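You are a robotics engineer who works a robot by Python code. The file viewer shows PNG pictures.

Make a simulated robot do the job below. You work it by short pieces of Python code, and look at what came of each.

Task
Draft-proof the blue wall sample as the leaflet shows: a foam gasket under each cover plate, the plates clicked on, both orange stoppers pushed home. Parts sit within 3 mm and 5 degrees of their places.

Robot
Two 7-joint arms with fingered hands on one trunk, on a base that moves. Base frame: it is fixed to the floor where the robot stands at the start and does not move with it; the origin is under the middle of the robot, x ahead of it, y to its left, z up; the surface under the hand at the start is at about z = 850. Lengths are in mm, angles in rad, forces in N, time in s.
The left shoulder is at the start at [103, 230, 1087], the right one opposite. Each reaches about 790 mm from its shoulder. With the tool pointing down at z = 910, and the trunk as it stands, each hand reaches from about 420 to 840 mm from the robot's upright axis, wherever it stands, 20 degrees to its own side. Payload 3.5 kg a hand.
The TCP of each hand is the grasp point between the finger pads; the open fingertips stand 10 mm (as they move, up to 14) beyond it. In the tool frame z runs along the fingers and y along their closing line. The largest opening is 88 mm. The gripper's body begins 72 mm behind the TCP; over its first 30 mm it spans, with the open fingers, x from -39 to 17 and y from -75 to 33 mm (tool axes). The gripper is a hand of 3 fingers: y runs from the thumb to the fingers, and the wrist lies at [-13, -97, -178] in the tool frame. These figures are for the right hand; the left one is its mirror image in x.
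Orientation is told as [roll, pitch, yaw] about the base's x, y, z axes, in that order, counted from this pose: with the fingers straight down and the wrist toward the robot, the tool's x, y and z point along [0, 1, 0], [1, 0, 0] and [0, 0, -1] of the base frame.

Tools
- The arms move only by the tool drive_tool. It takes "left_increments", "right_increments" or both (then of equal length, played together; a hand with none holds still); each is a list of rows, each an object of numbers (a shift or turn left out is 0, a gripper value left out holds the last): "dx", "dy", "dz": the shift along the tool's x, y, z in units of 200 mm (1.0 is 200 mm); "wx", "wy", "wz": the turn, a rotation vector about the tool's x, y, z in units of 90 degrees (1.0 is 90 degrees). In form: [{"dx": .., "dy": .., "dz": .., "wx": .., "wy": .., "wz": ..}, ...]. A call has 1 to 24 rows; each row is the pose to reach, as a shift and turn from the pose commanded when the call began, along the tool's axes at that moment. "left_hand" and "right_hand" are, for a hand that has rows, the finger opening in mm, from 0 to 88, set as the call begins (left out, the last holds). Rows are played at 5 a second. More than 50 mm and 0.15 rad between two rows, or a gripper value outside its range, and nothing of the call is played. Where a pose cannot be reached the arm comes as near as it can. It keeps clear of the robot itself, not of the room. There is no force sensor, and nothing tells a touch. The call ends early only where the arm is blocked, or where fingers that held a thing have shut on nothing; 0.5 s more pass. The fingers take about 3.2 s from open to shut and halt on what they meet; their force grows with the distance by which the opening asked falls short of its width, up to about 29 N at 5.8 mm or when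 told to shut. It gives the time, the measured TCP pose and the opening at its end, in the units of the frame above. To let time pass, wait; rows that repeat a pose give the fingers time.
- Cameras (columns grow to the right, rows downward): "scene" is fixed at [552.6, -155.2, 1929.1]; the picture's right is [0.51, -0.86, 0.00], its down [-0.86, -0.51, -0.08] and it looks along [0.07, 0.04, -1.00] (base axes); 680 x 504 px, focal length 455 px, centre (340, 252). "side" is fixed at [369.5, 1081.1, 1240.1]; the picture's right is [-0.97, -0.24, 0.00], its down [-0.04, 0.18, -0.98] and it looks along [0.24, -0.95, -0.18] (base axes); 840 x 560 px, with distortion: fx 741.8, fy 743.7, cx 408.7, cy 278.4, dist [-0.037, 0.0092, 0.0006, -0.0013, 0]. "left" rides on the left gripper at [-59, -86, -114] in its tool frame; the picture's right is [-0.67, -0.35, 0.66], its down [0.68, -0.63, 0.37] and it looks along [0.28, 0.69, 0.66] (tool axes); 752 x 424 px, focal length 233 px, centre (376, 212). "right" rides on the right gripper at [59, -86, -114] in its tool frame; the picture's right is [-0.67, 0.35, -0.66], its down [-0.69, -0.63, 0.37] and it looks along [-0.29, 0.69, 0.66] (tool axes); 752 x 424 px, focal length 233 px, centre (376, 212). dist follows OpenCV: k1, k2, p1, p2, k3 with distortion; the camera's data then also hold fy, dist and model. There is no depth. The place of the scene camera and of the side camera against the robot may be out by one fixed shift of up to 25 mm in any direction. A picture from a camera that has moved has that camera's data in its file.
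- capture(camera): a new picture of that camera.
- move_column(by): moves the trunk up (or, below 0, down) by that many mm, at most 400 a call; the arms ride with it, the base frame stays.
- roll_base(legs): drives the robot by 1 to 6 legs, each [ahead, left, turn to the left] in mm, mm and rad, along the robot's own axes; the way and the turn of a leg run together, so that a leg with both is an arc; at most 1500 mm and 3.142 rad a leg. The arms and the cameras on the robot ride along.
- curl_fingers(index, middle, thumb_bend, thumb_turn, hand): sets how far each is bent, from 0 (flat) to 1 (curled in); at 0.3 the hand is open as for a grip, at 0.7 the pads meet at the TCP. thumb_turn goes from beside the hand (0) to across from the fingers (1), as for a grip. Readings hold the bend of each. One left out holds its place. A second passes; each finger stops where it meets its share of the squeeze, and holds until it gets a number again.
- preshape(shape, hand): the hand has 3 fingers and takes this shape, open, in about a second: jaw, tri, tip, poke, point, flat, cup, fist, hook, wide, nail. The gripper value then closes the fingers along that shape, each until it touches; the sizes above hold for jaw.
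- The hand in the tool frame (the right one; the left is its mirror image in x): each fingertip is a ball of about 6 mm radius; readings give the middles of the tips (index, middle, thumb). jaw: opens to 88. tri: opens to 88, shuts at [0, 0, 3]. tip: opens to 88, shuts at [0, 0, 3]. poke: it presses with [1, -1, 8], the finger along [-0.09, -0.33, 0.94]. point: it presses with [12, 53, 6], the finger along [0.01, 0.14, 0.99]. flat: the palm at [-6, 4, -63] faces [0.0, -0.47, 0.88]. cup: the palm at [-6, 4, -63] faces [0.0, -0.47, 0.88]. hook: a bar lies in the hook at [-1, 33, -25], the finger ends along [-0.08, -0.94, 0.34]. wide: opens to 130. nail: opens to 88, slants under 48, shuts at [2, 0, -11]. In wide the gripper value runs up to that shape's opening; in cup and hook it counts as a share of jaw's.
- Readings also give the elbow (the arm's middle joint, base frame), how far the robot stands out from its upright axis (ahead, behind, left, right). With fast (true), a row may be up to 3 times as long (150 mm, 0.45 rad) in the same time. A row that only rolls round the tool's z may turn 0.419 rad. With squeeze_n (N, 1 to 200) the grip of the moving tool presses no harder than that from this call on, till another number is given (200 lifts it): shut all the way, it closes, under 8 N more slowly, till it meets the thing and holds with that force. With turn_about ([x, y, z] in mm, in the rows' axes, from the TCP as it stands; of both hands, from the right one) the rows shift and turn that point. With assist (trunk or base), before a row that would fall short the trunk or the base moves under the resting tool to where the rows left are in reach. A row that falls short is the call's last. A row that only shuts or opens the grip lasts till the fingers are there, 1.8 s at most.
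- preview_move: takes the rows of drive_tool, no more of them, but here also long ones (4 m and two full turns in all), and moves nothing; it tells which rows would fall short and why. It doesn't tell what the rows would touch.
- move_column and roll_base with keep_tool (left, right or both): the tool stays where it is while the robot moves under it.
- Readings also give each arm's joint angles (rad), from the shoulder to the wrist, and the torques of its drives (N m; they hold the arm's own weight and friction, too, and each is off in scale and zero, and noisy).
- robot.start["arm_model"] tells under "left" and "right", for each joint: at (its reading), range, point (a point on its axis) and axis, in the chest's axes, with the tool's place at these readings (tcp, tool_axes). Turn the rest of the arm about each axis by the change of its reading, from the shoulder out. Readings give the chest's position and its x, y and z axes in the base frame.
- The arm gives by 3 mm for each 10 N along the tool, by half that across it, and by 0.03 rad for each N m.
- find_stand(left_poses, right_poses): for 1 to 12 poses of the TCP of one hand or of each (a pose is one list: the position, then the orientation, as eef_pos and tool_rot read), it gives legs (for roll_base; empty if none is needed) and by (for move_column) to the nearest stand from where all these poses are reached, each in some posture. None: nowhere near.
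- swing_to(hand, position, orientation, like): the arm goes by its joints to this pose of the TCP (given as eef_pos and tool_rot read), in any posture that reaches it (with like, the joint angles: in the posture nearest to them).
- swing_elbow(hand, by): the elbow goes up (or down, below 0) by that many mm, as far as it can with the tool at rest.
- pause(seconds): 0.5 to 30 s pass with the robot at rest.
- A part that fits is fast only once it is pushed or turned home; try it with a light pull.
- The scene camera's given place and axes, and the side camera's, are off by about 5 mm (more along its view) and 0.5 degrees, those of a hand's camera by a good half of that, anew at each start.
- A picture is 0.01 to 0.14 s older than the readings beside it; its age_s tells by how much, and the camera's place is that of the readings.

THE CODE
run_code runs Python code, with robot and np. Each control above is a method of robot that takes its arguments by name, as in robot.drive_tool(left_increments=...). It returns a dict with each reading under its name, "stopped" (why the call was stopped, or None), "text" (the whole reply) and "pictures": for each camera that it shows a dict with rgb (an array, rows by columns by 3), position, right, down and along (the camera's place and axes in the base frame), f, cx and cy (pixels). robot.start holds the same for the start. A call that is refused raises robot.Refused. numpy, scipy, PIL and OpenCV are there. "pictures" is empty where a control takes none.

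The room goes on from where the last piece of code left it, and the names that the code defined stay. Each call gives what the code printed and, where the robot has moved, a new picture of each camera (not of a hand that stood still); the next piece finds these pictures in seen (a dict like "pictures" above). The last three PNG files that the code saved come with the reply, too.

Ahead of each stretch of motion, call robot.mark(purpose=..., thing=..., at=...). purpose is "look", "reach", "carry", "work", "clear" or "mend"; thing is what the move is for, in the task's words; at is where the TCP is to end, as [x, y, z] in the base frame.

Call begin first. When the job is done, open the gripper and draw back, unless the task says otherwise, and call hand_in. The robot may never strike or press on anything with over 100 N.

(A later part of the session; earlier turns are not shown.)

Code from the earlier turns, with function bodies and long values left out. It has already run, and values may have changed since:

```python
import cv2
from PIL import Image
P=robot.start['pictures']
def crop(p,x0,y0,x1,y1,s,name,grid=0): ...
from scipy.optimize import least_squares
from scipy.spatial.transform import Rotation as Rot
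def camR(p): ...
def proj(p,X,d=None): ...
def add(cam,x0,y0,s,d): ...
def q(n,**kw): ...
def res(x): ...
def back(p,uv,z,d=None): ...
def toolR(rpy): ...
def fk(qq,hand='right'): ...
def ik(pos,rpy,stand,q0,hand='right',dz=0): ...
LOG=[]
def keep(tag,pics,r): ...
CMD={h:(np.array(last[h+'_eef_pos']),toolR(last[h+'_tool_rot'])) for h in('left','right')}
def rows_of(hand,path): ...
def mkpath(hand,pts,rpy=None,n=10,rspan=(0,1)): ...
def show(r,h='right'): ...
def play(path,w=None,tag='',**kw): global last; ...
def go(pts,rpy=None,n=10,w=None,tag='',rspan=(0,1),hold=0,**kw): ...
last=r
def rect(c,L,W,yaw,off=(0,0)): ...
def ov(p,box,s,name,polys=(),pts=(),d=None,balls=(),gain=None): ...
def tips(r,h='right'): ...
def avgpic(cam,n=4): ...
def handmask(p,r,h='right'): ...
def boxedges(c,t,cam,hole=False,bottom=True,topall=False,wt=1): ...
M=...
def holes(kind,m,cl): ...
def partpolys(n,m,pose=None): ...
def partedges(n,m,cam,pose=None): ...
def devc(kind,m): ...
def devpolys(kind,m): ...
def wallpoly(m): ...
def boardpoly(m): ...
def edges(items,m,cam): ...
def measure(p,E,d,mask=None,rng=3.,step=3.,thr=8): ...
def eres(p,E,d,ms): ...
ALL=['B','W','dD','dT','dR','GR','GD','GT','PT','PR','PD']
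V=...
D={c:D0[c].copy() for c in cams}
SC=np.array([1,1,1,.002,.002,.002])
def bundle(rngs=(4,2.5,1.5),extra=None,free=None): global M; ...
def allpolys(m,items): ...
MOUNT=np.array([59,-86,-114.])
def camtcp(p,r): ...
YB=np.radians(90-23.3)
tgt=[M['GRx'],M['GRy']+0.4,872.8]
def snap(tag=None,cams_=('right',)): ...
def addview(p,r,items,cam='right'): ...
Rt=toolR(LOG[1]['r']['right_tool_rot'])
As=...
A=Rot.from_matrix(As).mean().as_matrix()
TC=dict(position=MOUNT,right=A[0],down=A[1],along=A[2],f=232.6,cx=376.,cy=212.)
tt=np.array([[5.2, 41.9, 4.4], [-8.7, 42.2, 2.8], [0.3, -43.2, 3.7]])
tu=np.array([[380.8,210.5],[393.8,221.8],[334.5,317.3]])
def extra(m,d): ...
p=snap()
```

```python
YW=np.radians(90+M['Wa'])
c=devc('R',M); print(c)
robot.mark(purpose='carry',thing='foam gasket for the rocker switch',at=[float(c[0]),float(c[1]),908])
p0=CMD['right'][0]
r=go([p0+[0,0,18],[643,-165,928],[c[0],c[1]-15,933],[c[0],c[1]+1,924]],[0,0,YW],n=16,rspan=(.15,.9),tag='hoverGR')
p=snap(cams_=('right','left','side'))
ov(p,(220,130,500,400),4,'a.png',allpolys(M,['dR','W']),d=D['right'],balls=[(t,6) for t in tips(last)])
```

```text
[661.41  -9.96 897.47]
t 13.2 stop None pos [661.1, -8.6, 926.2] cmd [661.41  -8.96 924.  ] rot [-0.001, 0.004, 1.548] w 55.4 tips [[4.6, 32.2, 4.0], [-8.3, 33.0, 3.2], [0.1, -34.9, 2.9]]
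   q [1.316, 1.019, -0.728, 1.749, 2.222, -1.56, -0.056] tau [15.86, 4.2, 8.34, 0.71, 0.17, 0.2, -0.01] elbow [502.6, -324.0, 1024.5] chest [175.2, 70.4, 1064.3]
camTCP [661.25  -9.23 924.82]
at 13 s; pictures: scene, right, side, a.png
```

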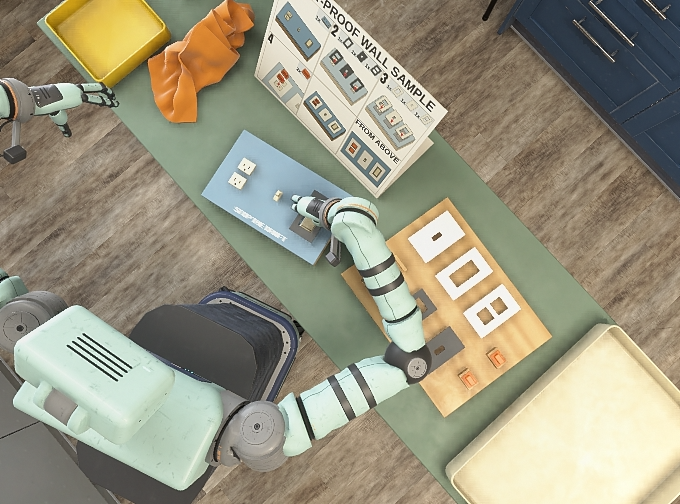

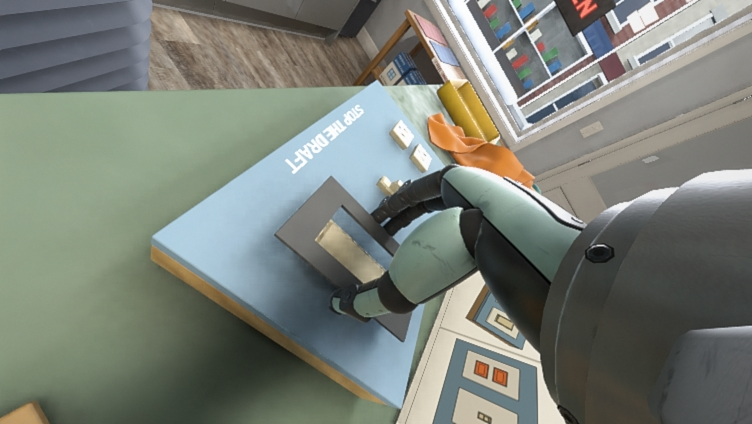

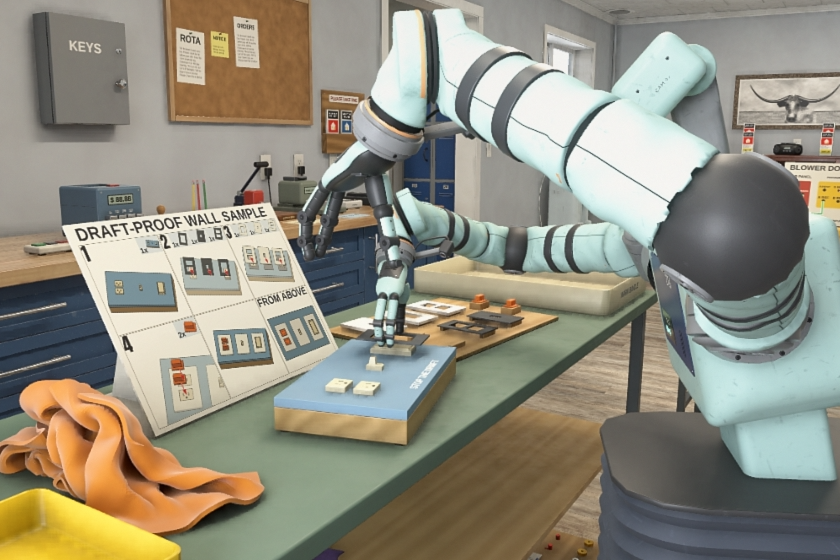

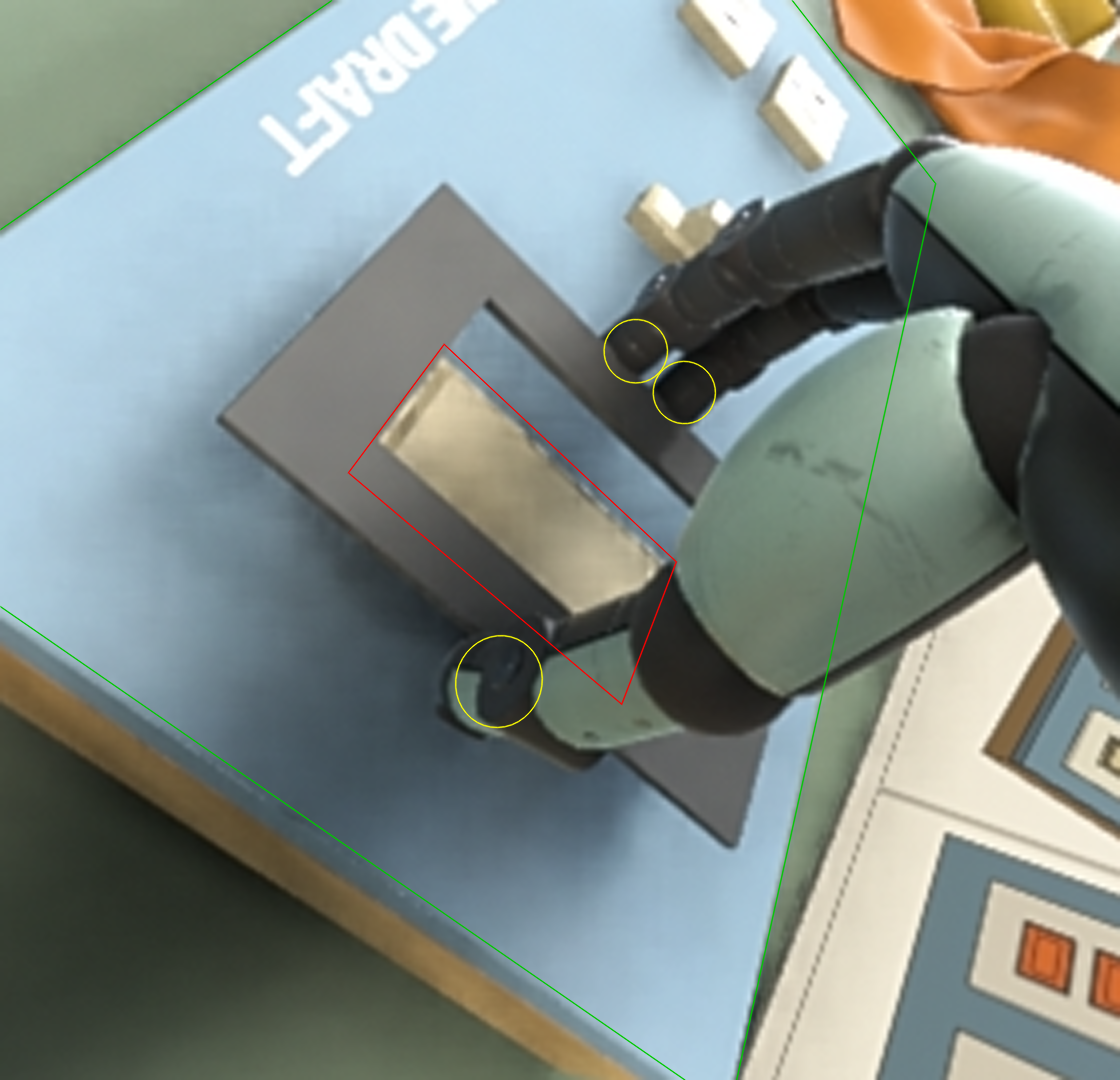

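```python
def polymask(p,polys,d,mask,grow=4):
    m=mask.copy() if mask is not None else np.zeros(p['rgb'].shape[:2],np.uint8)
    for po in polys:
        u=cv2.convexHull(proj(p,po,d).astype(np.int32)); cv2.fillPoly(m,[u],1); cv2.polylines(m,[u],True,1,2*grow)
    return m
def camfix(p,r,items,mask=None,cam='right',sp=.8,sr=.0015):
    e=np.zeros(6); E=edges(items,M,p['position'])
    if mask is None and cam=='right': mask=handmask(p,r)
    for rng in(4,2,1.5):
        ms=measure(p,E,D[cam]+e,mask,rng)
        e=least_squares(lambda x:np.r_[eres(p,E,D[cam]+x*SC,ms),x*SC/np.array([sp]*3+[sr]*3)],e/SC,loss='cauchy').x*SC
    return D[cam]+e,ms
def truetcp(p,d):
    # tool pose implied by a picture fixed against the scene
    R=camR(p); Rw=Rot.from_rotvec(d[3:]).as_matrix()@R; cw=p['position']+R.T@d[:3]
    d0=D['right']; Rt=Rot.from_rotvec(d0[3:]).as_matrix()@A; ct=MOUNT+A.T@d0[:3]
    T=Rw.T@Rt; return cw-T@ct,T
def fitpart(n,pose0,views,sig=(3,3,1,3,2,3),rngs=(4,2.5,1.5),ef=None):
    ef=ef or (lambda x,cam:partedges(n,M,cam,x)); x=np.array(pose0,float)
    for rng in rngs:
        mss=[measure(p,ef(x,p['position']),d,mk,rng if j==0 else min(rng,1.5),step=2.) for j,(p,d,mk) in enumerate(views)]
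        s=least_squares(lambda y:np.concatenate([eres(p,ef(y,p['position']),d,ms) for (p,d,mk),ms in zip(views,mss)]+[(y-pose0)/sig]),x,loss='cauchy'); x=s.x
    return x,np.sqrt(np.diag(np.linalg.inv(s.jac.T@s.jac))),mss
def fingermask(p,r,d):
    t=tips(r); return polymask(p,[np.array([a+[i,j,k] for i in(-8,8) for j in(-8,8) for k in(-5,90)]) for a in t],d,None,1)
DL=D['left']+V[7]['e']
def held(n,dz=-2.5,items=('W',),others=True,pose0=None,yaw=None):
    pics=LOG[-1]['pics']; p=pics['right']; r=last
    t=camtcp(p,r); Rt=toolR(r['right_tool_rot'])
    g=np.r_[t+Rt@[0,-1,0]+[0,0,dz],np.degrees(r['right_tool_rot'][2])-90,0,0]
    hm=handmask(p,r); d,ms=camfix(p,r,items,polymask(p,partpolys(n,M,g)[:1],D['right'],hm))
    t,T=truetcp(p,d); g[:3]=t+T@[0,-1,0]+[0,0,dz]
    if pose0 is not None: g=np.array(pose0,float)
    c=devc(n[1],M); ref=np.r_[c,M['Wa'],0,0]
    x,sd,mss=fitpart(n,g,[(p,d,hm)]); print('tcp',t,'cmd',CMD['right'][0],'\n right only: off',x-ref,'sd',sd,'in tool',T.T@(x[:3]-t))
    if others:
        vs=[(p,d,hm),(pics['left'],DL,fingermask(pics['left'],r,DL)),(pics['side'],D['side'],fingermask(pics['side'],r,D['side']))]
        vs[1]=(dict(V[7]['p'],rgb=pics['left']['rgb']),)+vs[1][1:]
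        x,sd,mss=fitpart(n,x,vs,rngs=(2,1.5)); print(' all: off',x-ref,'sd',sd,'in tool',T.T@(x[:3]-t))
        ims=[]
        for (pp,dd,_),m_ in zip(vs[1:],mss[1:]):
            u=proj(pp,x[:3],dd)[0].astype(int); y0=max(u[1]-35,0); ims.append(ov(pp,(u[0]-70,y0,u[0]+70,y0+70),8,None,partpolys(n,M,x),m_[:,2:4],dd))
        Image.fromarray(np.vstack(ims)).save('b.png')
    ov(p,(250,150,450,370),5,'a.png',partpolys(n,M,x)+devpolys(n[1],M),np.r_[ms[:,2:4],mss[0][:,2:4]],d)
    return x-ref,t
off,t=held('GR',items=('W','dD'))
```

```text
tcp [660.8   -8.54 925.72] cmd [661.41  -8.96 924.  ] 
 right only: off [-1.01  0.66 25.62 -1.59 -0.51 -1.22] sd [0.11 0.23 0.25 0.2  0.33 0.33] in tool [ 0.39 -0.77  2.63]
 all: off [-0.99  0.68 25.57 -1.45 -0.8  -0.94] sd [0.07 0.1  0.1  0.17 0.18 0.13] in tool [ 0.37 -0.74  2.69]
at 13 s; pictures: b.png, a.png
```

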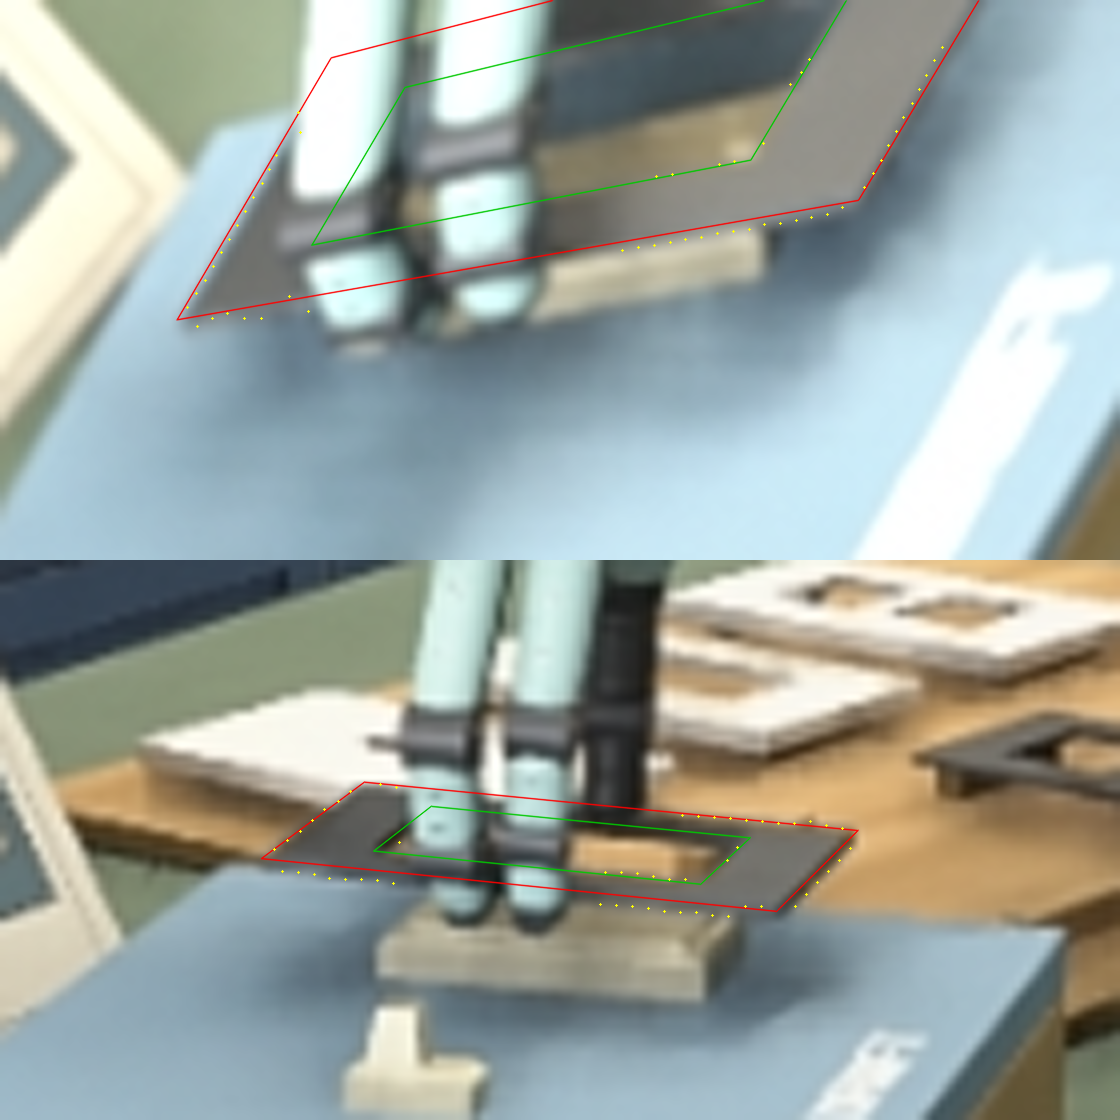

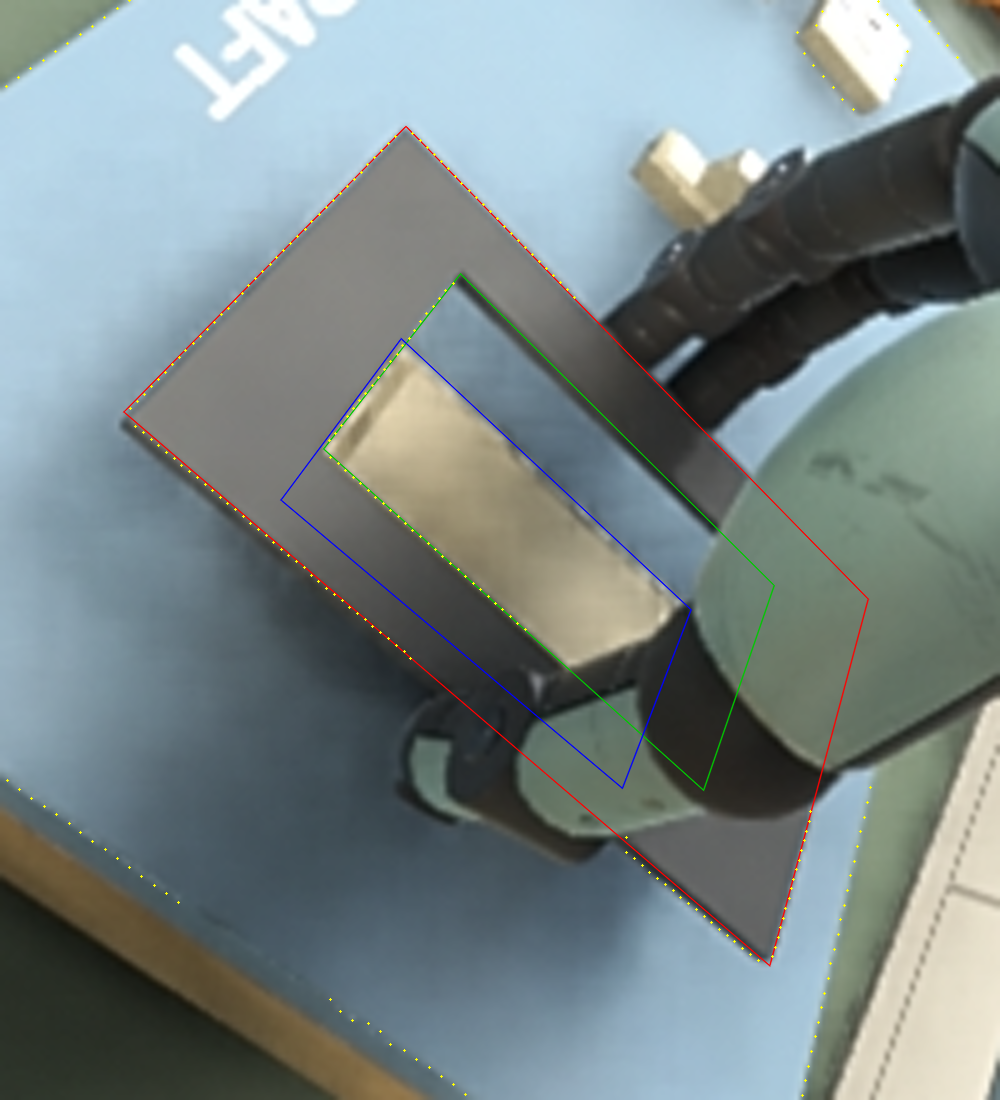

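```python
def ortho(p,d,c,yaw,hw,hh,s=8):
    a=np.array([np.cos(yaw),np.sin(yaw),0]); b=np.array([-np.sin(yaw),np.cos(yaw),0])
    jj,ii=np.meshgrid(np.arange(int(2*hw*s)),np.arange(int(2*hh*s)))
    Xw=np.array(c)+(hh-(ii[...,None]+.5)/s)*a+(hw-(jj[...,None]+.5)/s)*b
    u=(proj(p,Xw.reshape(-1,3),d).reshape(*ii.shape,2)-.5).astype(np.float32)
    return cv2.remap(p['rgb'],u[...,0],u[...,1],cv2.INTER_CUBIC)
def orect(im,hw,hh,s,L,W,ox=0,oy=0,col=(255,0,0)):
    pts=np.array([[(hw-oy+i*W/2)*s-.5,(hh-ox+j*L/2)*s-.5] for i,j in[(-1,-1),(1,-1),(1,1),(-1,1)]]); cv2.polylines(im,[np.round(pts*16).astype(np.int32)],True,col,1,cv2.LINE_AA,4)
m=dict(M,dx=0,sp=95)
for kind,nm in(('D','a.png'),('R','b.png'),('T','c.png')):
    ims=[]
    for i in(0,1,4,5,6,7):
        v=V[i]; im=ortho(v['p'],D[v['cam']]+v['e'],devc(kind,m)+[0,0,9],np.radians(M['Wa']),25,45,6)
        for L,W,o in {'D':[(28,34,19.5),(28,34,-19.5)],'R':[(66,33,0)],'T':[(24,10,0)]}[kind]: orect(im,25,45,6,L,W,o)
        ims.append(im)
    Image.fromarray(np.vstack([np.hstack(ims[:3]),np.hstack(ims[3:])])).save(nm)
```

```text
at 13 s; pictures: a.png, b.png, c.png
```

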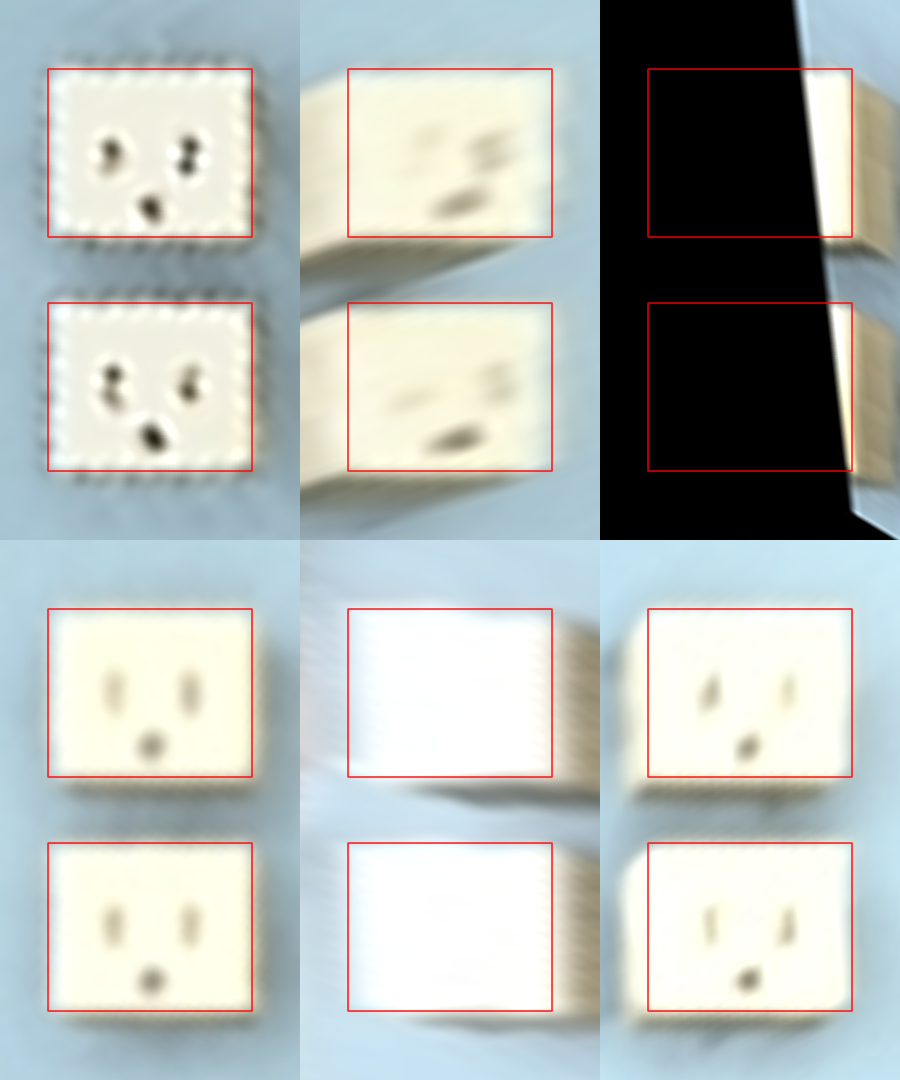

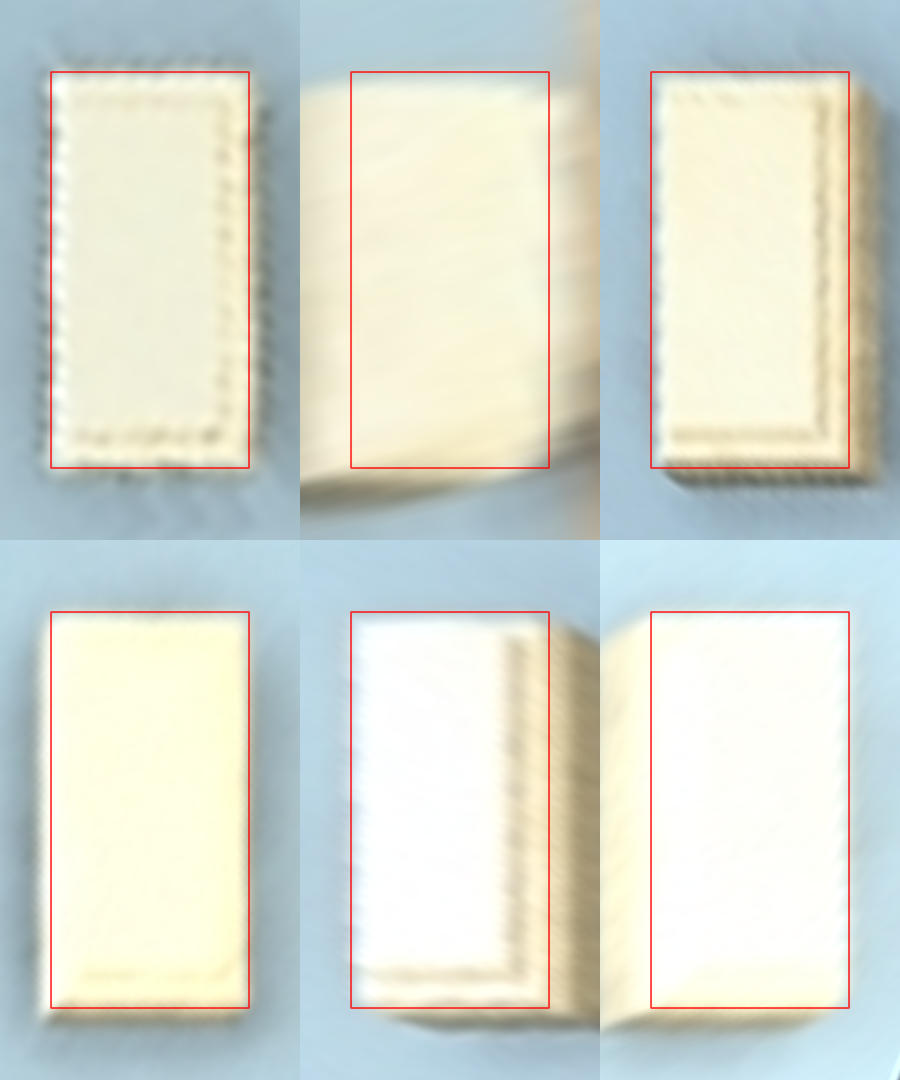

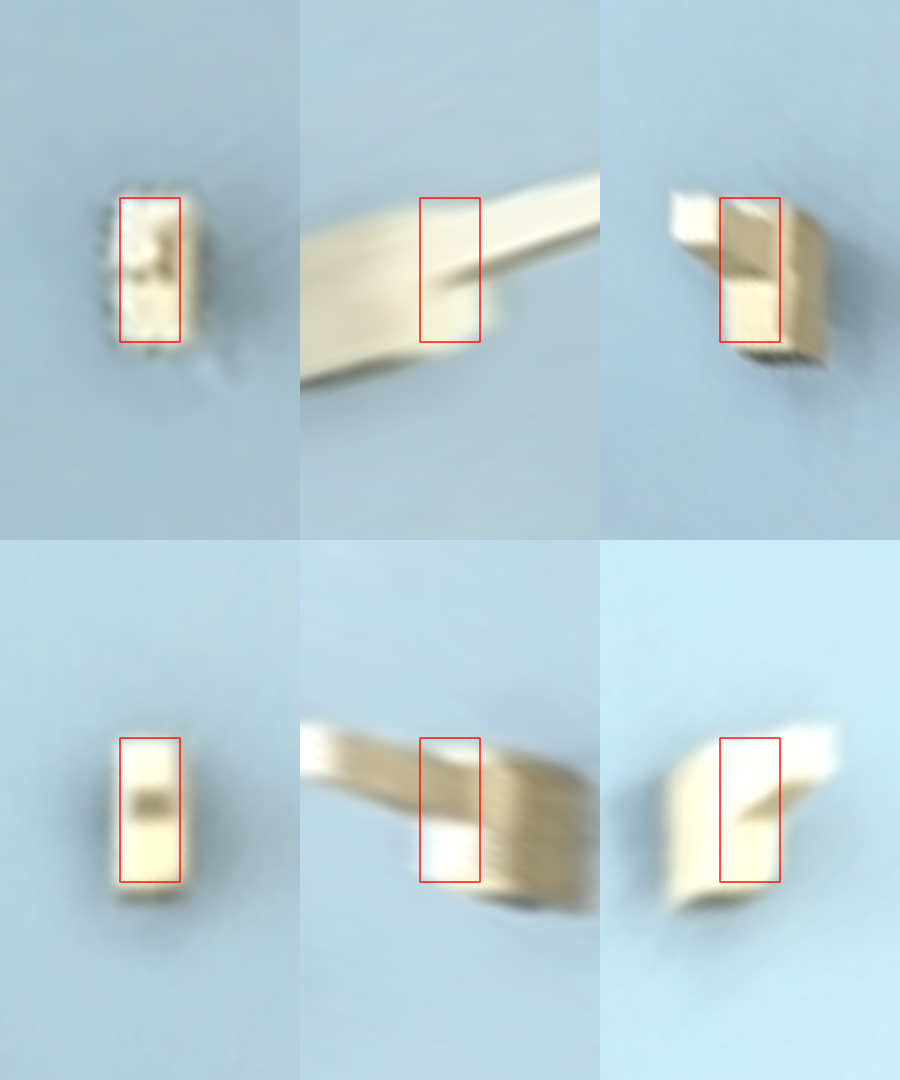

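```python
M.update(dx=0,sp=95,oL=28,oW=34,oS=19.5,rL=66,rW=33,tL=25,tW=11,bh=9,Gt=2.5)
for g,cl in(('G',1),('P',.3)):
    for k,(L,W) in dict(R=(66,33),D=(28,34),T=(24,10.5)).items(): M[g+k+'hL']=L+2*cl; M[g+k+'hW']=W+2*cl
def partpolys(n,m,pose=None):
    g=n[0]
    if pose is None: pose=[m[n+'x'],m[n+'y'],m[g+'z'],m[n+'a'],0,0]
    R=Rot.from_euler('xyz',[pose[4],pose[5],pose[3]],degrees=True).as_matrix()
    out=[rect([0,0,0],m[g+'L'],m[g+'W'],0)]+[rect([0,0,0],m[n+'hL'],m[n+'hW'],0,(o,0)) for o in((19.5,-19.5) if n[1]=='D' else (0,))]
    return[o@R.T+pose[:3] for o in out]
def partedges(n,m,cam,pose=None):
    po=partpolys(n,m,pose); bt=(n[0]=='G' and pose is not None); E=boxedges(po[0],m[n[0]+'t'],cam,bottom=bt)
    for h in po[1:]: E+=boxedges(h,m[n[0]+'t'],cam,hole=True,bottom=bt)
    return E
for v in V: v['items']=[i for i in v['items'] if i[0]!='d']
addview(LOG[-1]['pics']['right'],last,['W'])
free=[k for k in M if k not in('dx','sp','oL','oW','oS','rL','rW','tL','tW','bh','Gt','Pt','Gc','Pc')]
bundle((2.5,1.5),extra,free)
DL=D['left']+V[7]['e']
ims=[]
for n in['GR','GD','GT','PR','PD','PT']:
    col=[]
    for i in(0,4):
        v=V[i]; im=ortho(v['p'],D[v['cam']]+v['e'],[M[n+'x'],M[n+'y'],M[n[0]+'z']],np.radians(M[n+'a']),40,62,4)
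        orect(im,40,62,4,M[n[0]+'L'],M[n[0]+'W'])
        for o in((19.5,-19.5) if n[1]=='D' else (0,)): orect(im,40,62,4,M[n+'hL'],M[n+'hW'],o)
        col.append(im)
    ims.append(np.vstack(col))
Image.fromarray(np.hstack(ims)).save('c.png')
off,t=held('GR')
```

```text
rng 2.5 rms 0.377 3992
rng 1.5 rms 0.323 3983
{'Bx': (648.95, 0.56), 'By': (-370.79, 0.44), 'Bz': (857.93, 0.73), 'Ba': (-23.31, 0.08), 'BL': (309.67, 0.49), 'BW': (399.82, 0.52), 'Wx': (662.69, 0.48), 'Wy': (85.2, 0.5), 'Wz': (897.01, 0.66), 'Wa': (-1.08, 0.07), 'WL': (179.97, 0.23), 'WW': (300.19, 0.48), 'Gz': (870.1, 0.68), 'GL': (102.91, 2.31), 'GW': (58.84, 0.12), 'Pz': (870.55, 0.7), 'PL': (113.44, 2.33), 'PW': (70.43, 0.18), 'GRx': (635.76, 1.12), 'GRy': (-212.7, 0.58), 'GRa': (-23.24, 0.11), 'GDx': (594.33, 1.13), 'GDy': (-309.13, 0.58), 'GDa': (-23.23, 0.08), 'GTx': (552.56, 1.15), 'GTy': (-405.66, 0.61), 'GTa': (-23.22, 0.22), 'PTx': (773.72, 1.17), 'PTy': (-272.12, 0.64), 'PTa': (-23.35, 0.14), 'PRx': (732.41, 1.18), 'PRy': (-368.5, 0.65), 'PRa': (-23.3, 0.16), 'PDx': (690.7, 1.21), 'PDy': (-465.02, 0.68), 'PDa': (-23.31, 0.26), 'GRhL': (68.02, 2.31), 'GRhW': (34.04, 0.15), 'GDhL': (30.06, 2.31), 'GDhW': (34.19, 0.12), 'GThL': (24.87, 2.38), 'GThW': (11.66, 0.44), 'PRhL': (65.92, 2.34), 'PRhW': (32.25, 0.33), 'PDhL': (27.95, 2.36), 'PDhW': (32.45, 0.56), 'PThL': (23.24, 2.34), 'PThW': (10.14, 0.24)}
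scene [-10.8   -2.03  17.42] [-0.41 -0.06  0.07] [2.6  2.91 1.19]
side [ 9.36 13.91  3.28] [-0.02  0.24  0.33] [1.75 1.26 2.46]
left [-0.65  0.34 -0.73] [ 0.07 -0.15  0.07] [0.69 0.58 0.7 ]
right [-1.31  0.44 -0.6 ] [ 0.03 -0.18  0.2 ] [0.37 0.35 0.6 ]
scene [-0.01 -0.    0.01] [-0.01 -0.    0.  ] 515
side [0.01 0.01 0.  ] [-0.    0.    0.01] 280
right [-0.28  0.06  0.03] [0.04 0.05 0.01] 395
left [0.2  0.35 0.01] [ 0.06 -0.03 -0.04] 362
right [-0.46  0.03  0.58] [ 0.01 -0.02 -0.  ] 494
left [-0.13 -0.29  0.11] [-0.05  0.01  0.01] 308
right [ 0.47 -0.3  -0.63] [-0.01 -0.07 -0.04] 578
left [-0.1  -0.04 -0.15] [-0.01  0.02  0.04] 136
right [-0.22  0.75  0.15] [-0.01  0.05  0.02] 528
right [ 0.41 -0.53 -0.23] [-0.03 -0.02  0.03] 249
tcp [661.09  -8.93 925.44] cmd [661.41  -8.96 924.  ] 
 right only: off [-0.09 -0.16 26.52 -0.51 -1.02 -0.23] sd [0.16 0.23 0.29 0.21 0.31 0.34] in tool [ 0.25 -1.    1.91]
 all: off [ 0.28  0.35 25.86 -0.73 -0.41 -0.79] sd [0.08 0.08 0.08 0.13 0.16 0.11] in tool [-0.11 -0.49  2.57]
at 13 s; pictures: c.png, b.png, a.png
```

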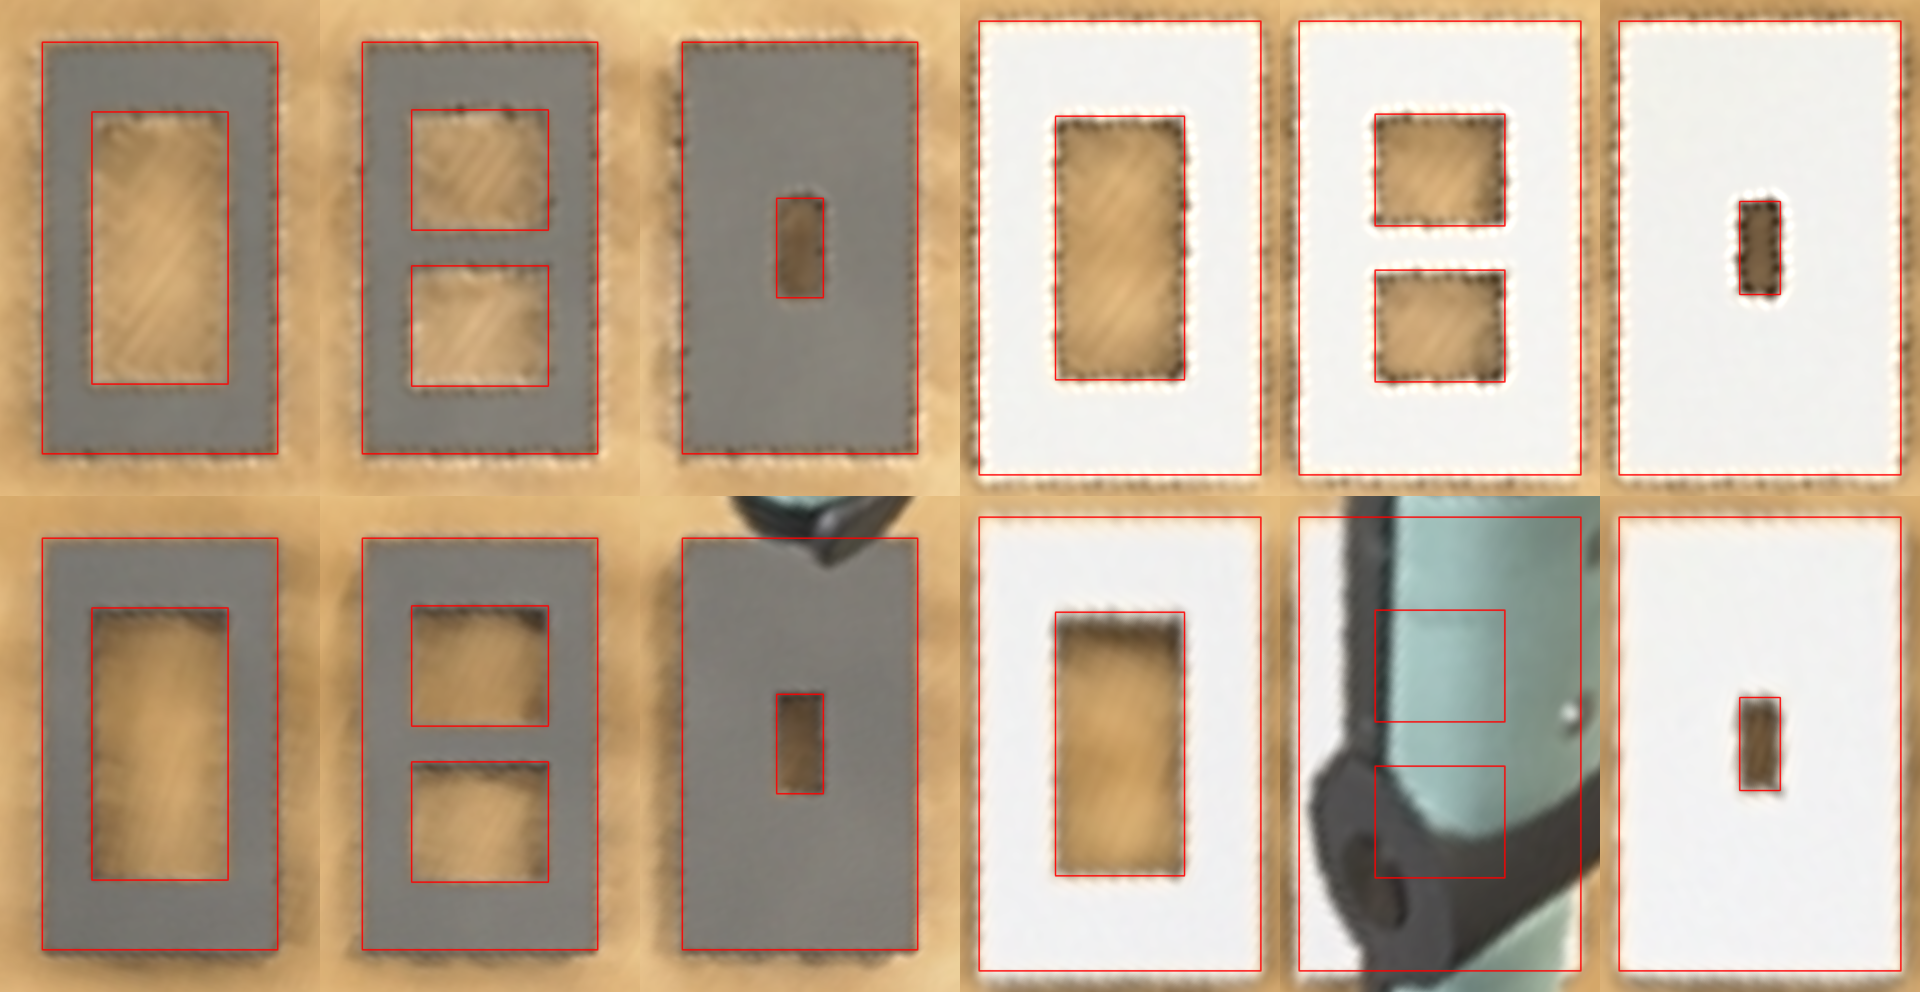

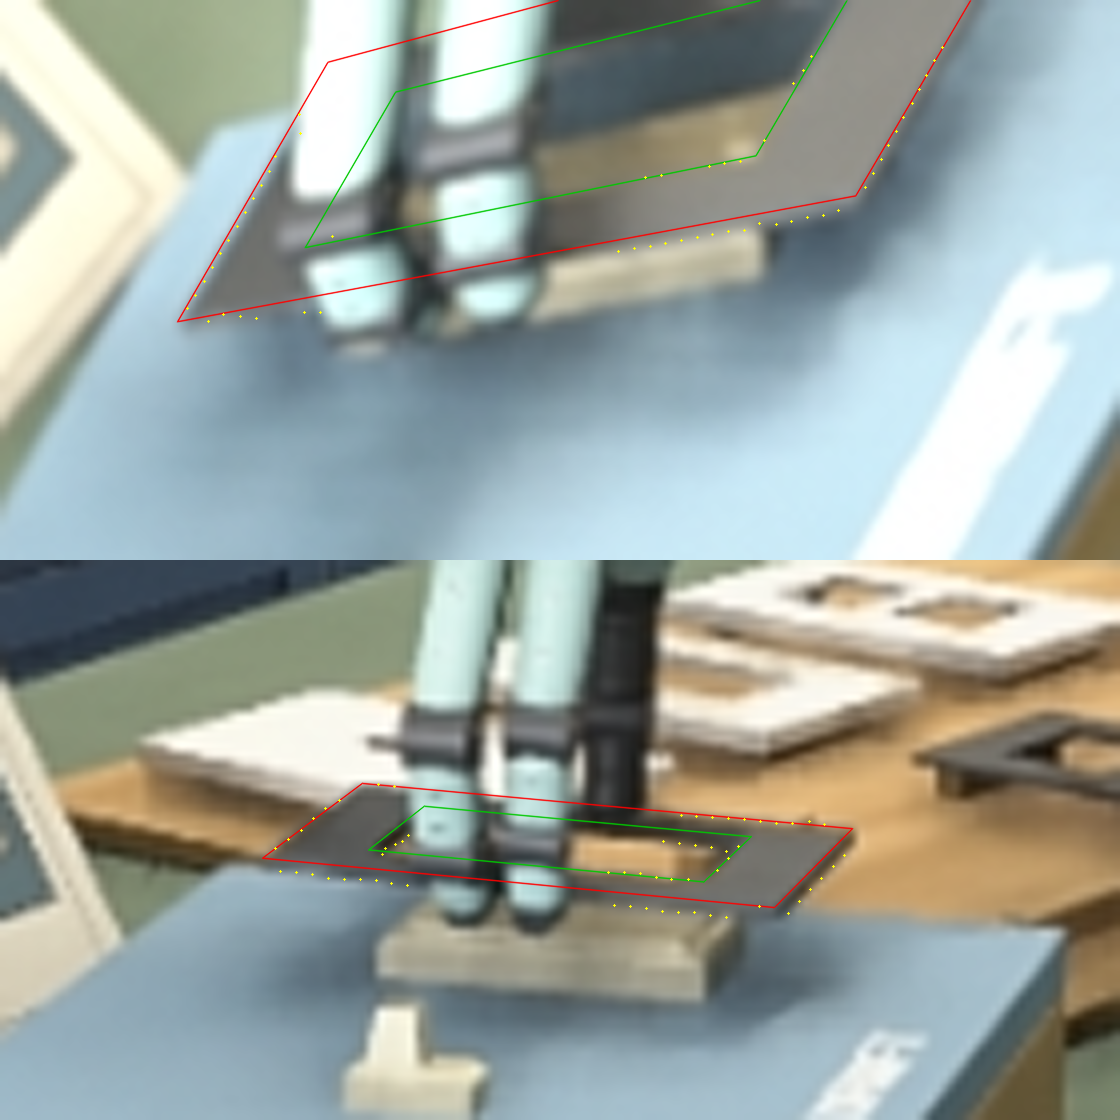

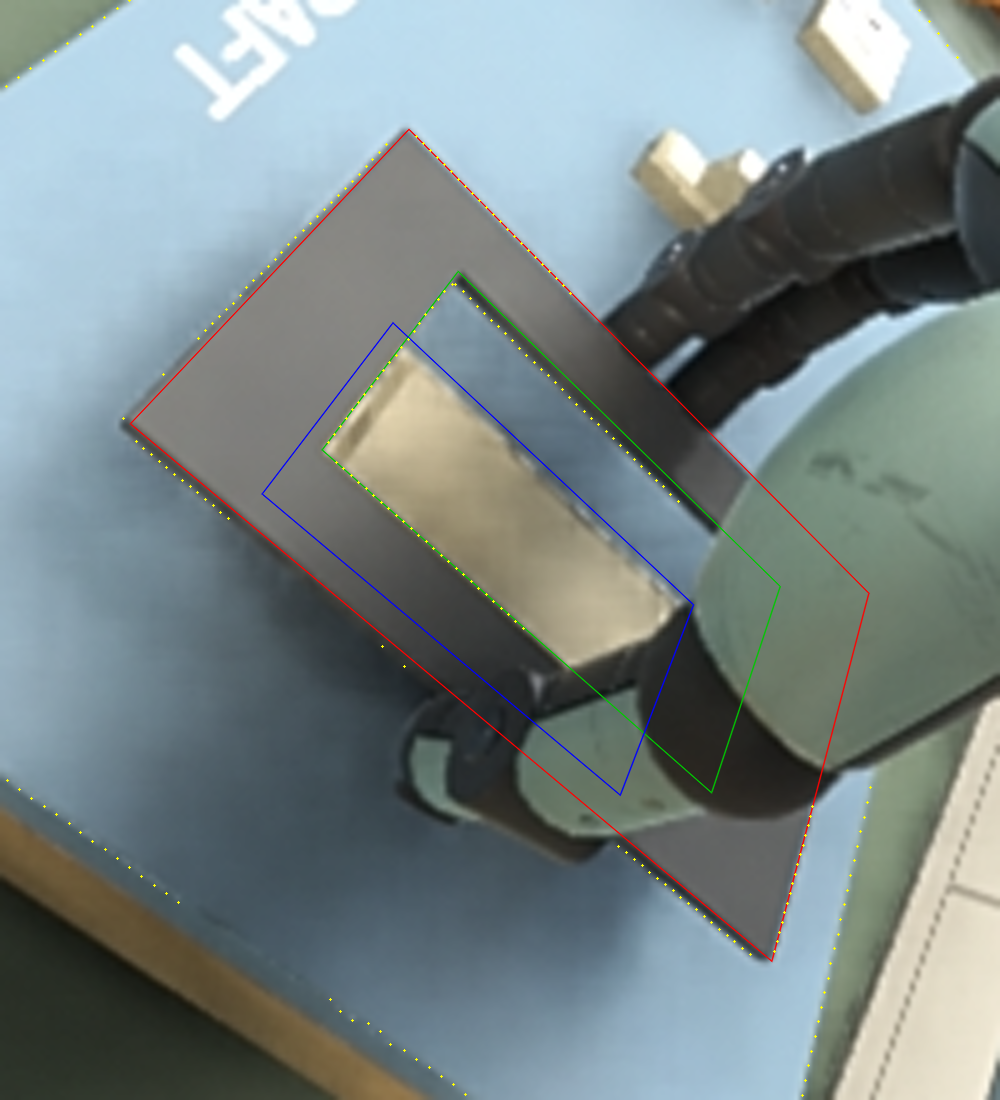

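```python
def partedges(n,m,cam,pose=None):
    po=partpolys(n,m,pose); bt=(n[0]=='G' and pose is not None); ta=cam[2]>1800
    if ta: bt=False
    E=boxedges(po[0],m[n[0]+'t'],cam,bottom=bt,topall=ta)
    for h in po[1:]: E+=boxedges(h,m[n[0]+'t'],cam,hole=True,bottom=bt,topall=ta)
    return E
bundle((1.5,1.5),extra,free)
DL=D['left']+V[7]['e']
off,t=held('GR')
```

```text
rng 1.5 rms 0.331 4153
rng 1.5 rms 0.332 4156
{'Bx': (649.0, 0.55), 'By': (-370.83, 0.44), 'Bz': (857.9, 0.73), 'Ba': (-23.3, 0.08), 'BL': (309.65, 0.48), 'BW': (399.83, 0.51), 'Wx': (662.72, 0.47), 'Wy': (85.26, 0.5), 'Wz': (896.94, 0.66), 'Wa': (-1.07, 0.07), 'WL': (180.0, 0.23), 'WW': (300.32, 0.48), 'Gz': (870.06, 0.67), 'GL': (103.89, 0.22), 'GW': (58.89, 0.11), 'Pz': (870.51, 0.69), 'PL': (114.5, 0.25), 'PW': (70.5, 0.15), 'GRx': (635.33, 0.44), 'GRy': (-212.54, 0.36), 'GRa': (-23.22, 0.11), 'GDx': (593.89, 0.46), 'GDy': (-308.96, 0.36), 'GDa': (-23.22, 0.08), 'GTx': (552.26, 0.53), 'GTy': (-405.51, 0.42), 'GTa': (-23.21, 0.21), 'PTx': (773.28, 0.57), 'PTy': (-271.93, 0.45), 'PTa': (-23.34, 0.14), 'PRx': (731.98, 0.59), 'PRy': (-368.36, 0.46), 'PRa': (-23.31, 0.15), 'PDx': (690.49, 0.64), 'PDy': (-464.84, 0.5), 'PDa': (-23.28, 0.21), 'GRhL': (66.99, 0.26), 'GRhW': (33.99, 0.14), 'GDhL': (28.99, 0.25), 'GDhW': (34.23, 0.11), 'GThL': (24.19, 0.77), 'GThW': (11.74, 0.41), 'PRhL': (65.0, 0.43), 'PRhW': (32.37, 0.28), 'PDhL': (27.5, 0.4), 'PDhW': (32.49, 0.42), 'PThL': (22.15, 0.5), 'PThW': (10.08, 0.23)}
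scene [-9.46 -2.79 17.04] [-0.37  0.01  0.08] [2.46 2.78 1.18]
side [ 9.39 14.01  3.04] [-0.02  0.24  0.33] [1.75 1.25 2.45]
left [-0.78  0.32 -0.71] [ 0.07 -0.17  0.07] [0.68 0.58 0.7 ]
right [-1.32  0.49 -0.55] [ 0.02 -0.19  0.21] [0.37 0.35 0.6 ]
scene [-0.01 -0.    0.01] [-0.01  0.    0.  ] 688
side [0.01 0.01 0.  ] [-0.    0.    0.01] 279
right [-0.28  0.04  0.06] [0.04 0.05 0.01] 395
left [0.21 0.34 0.03] [ 0.06 -0.04 -0.04] 362
right [-0.47  0.02  0.57] [ 0.01 -0.02 -0.  ] 494
left [-0.15 -0.3   0.1 ] [-0.05  0.01  0.01] 307
right [ 0.47 -0.26 -0.63] [-0.01 -0.07 -0.04] 578
left [-0.09 -0.02 -0.16] [-0.01  0.02  0.04] 136
right [-0.21  0.77  0.15] [-0.    0.05  0.03] 530
right [ 0.41 -0.53 -0.25] [-0.04 -0.02  0.02] 249
tcp [661.08  -8.95 925.45] cmd [661.41  -8.96 924.  ] 
 right only: off [ 0.03  0.57 25.48 -1.05 -0.04 -1.29] sd [0.09 0.18 0.22 0.18 0.27 0.29] in tool [ 0.11 -0.19  3.03]
 all: off [-0.08  0.32 25.79 -0.8  -0.35 -0.8 ] sd [0.06 0.07 0.07 0.12 0.15 0.1 ] in tool [ 0.21 -0.45  2.71]
at 13 s; pictures: b.png, a.png
```

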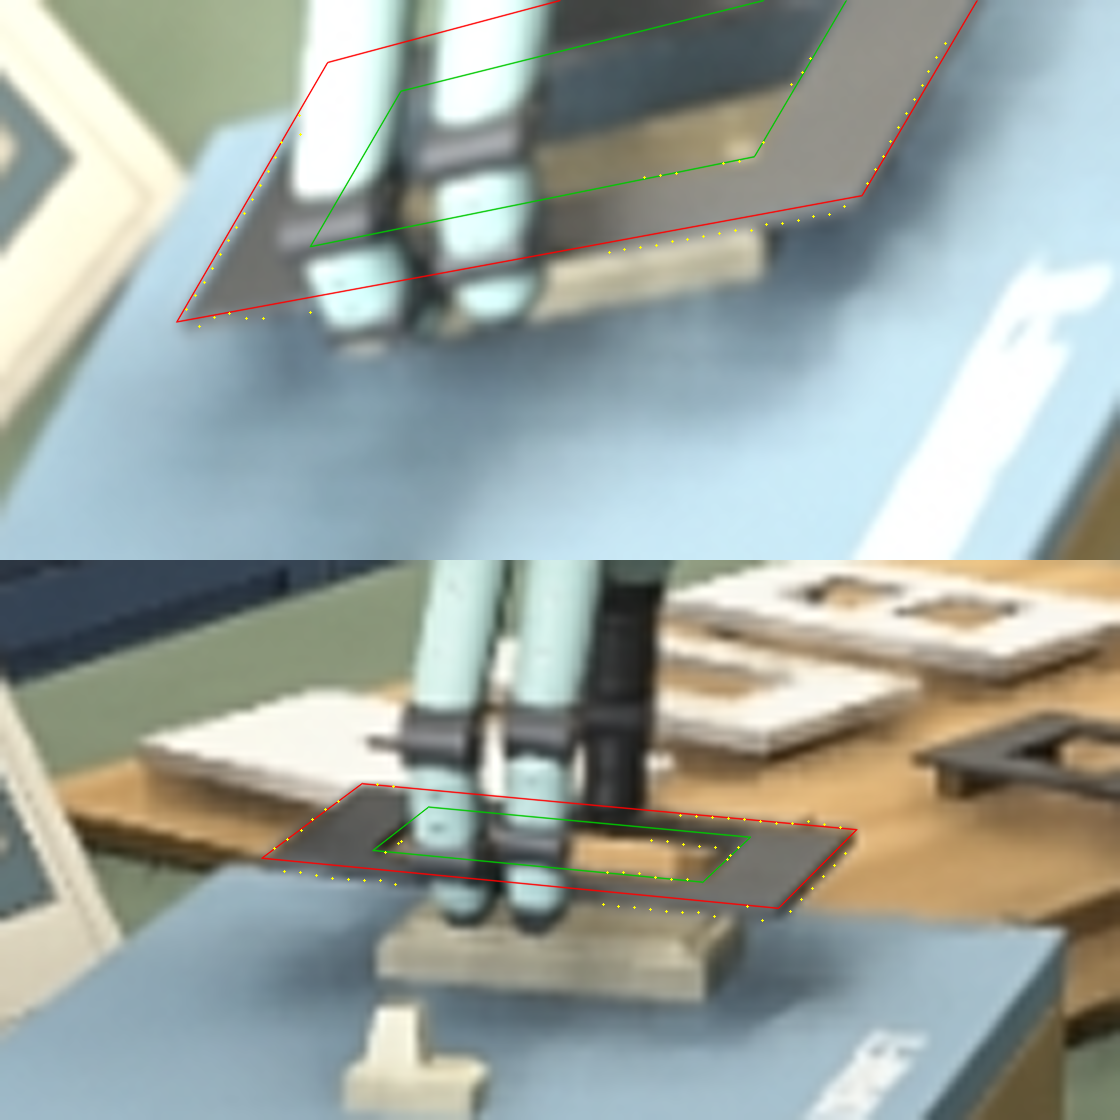

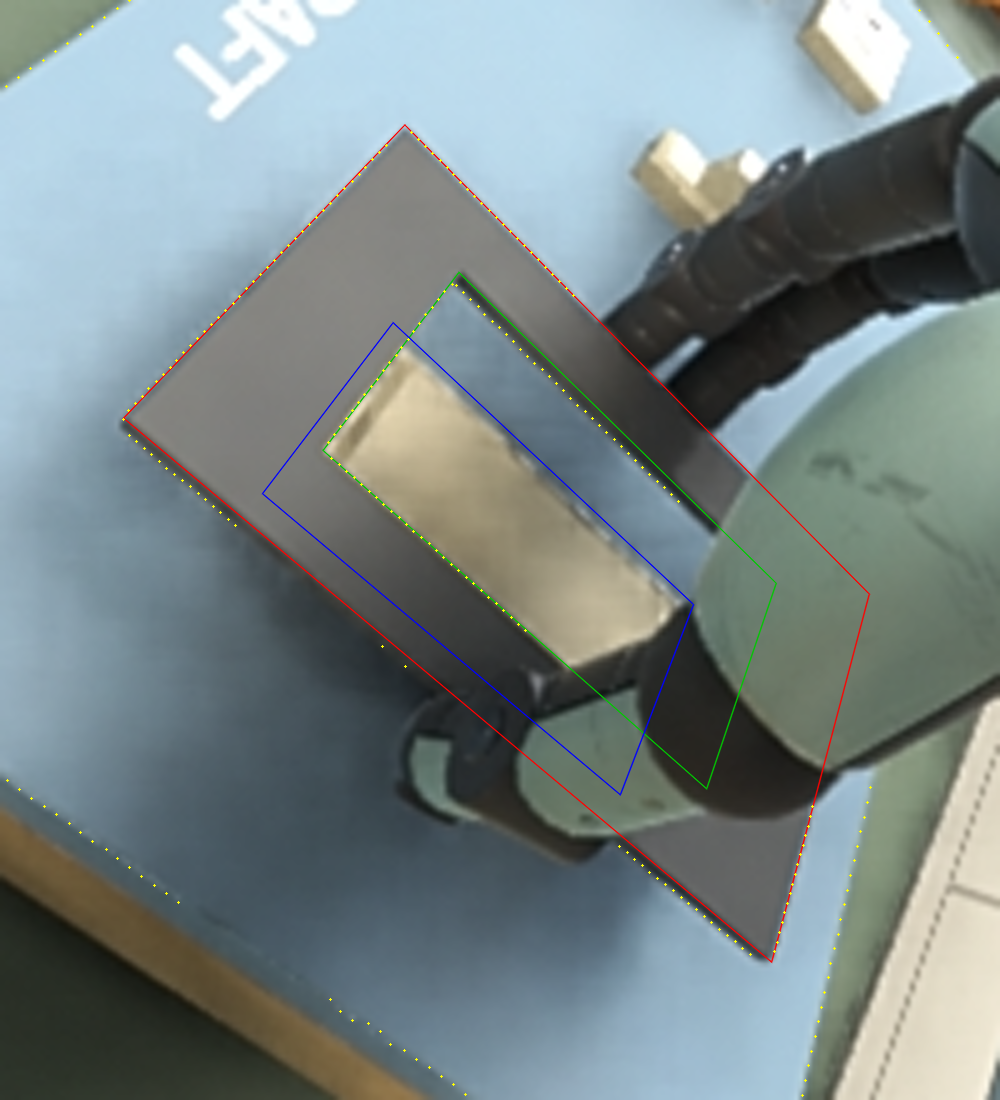

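```python
def turned(yaw=0,rx=0,ry=0): return Rot.from_euler('xyz',[rx,ry,yaw],degrees=True).as_matrix()@CMD['right'][1]
p0=CMD['right'][0]
r=go([p0+[0.1,-.4,-8],p0+[0.1,-.4,-18.7]],turned(.9),n=5,rspan=(0,.4),tag='downGR')
p=snap(cams_=('right','left','side')); off,t=held('GR')
```

```text
t 14.5 stop None pos [661.8, -10.1, 908.2] cmd [661.51  -9.36 905.3 ] rot [0.001, 0.003, 1.565] w 55.4 tips [[5.3, 32.3, 2.2], [-8.5, 31.6, 3.0], [1.1, -34.8, 2.6]]
   q [1.279, 1.004, -0.728, 1.742, 2.197, -1.545, -0.098] tau [13.14, 2.93, 6.22, 0.58, 0.16, 0.0, -0.08] elbow [499.0, -326.6, 1015.3] chest [172.8, 70.7, 1065.5]
camTCP [662.18  -8.99 908.58]
tcp [660.93  -9.3  908.4 ] cmd [661.51  -9.36 905.3 ] 
 right only: off [-0.06  0.65  8.54 -0.25 -1.95 -0.45] sd [0.12 0.26 0.3  0.22 0.37 0.37] in tool [0.05 0.24 2.92]
 all: off [-0.25 -0.23  9.22 -0.38 -1.78 -0.08] sd [0.07 0.13 0.1  0.2  0.27 0.15] in tool [ 0.24 -0.64  2.23]
at 15 s; pictures: scene, right, side, b.png, a.png
```

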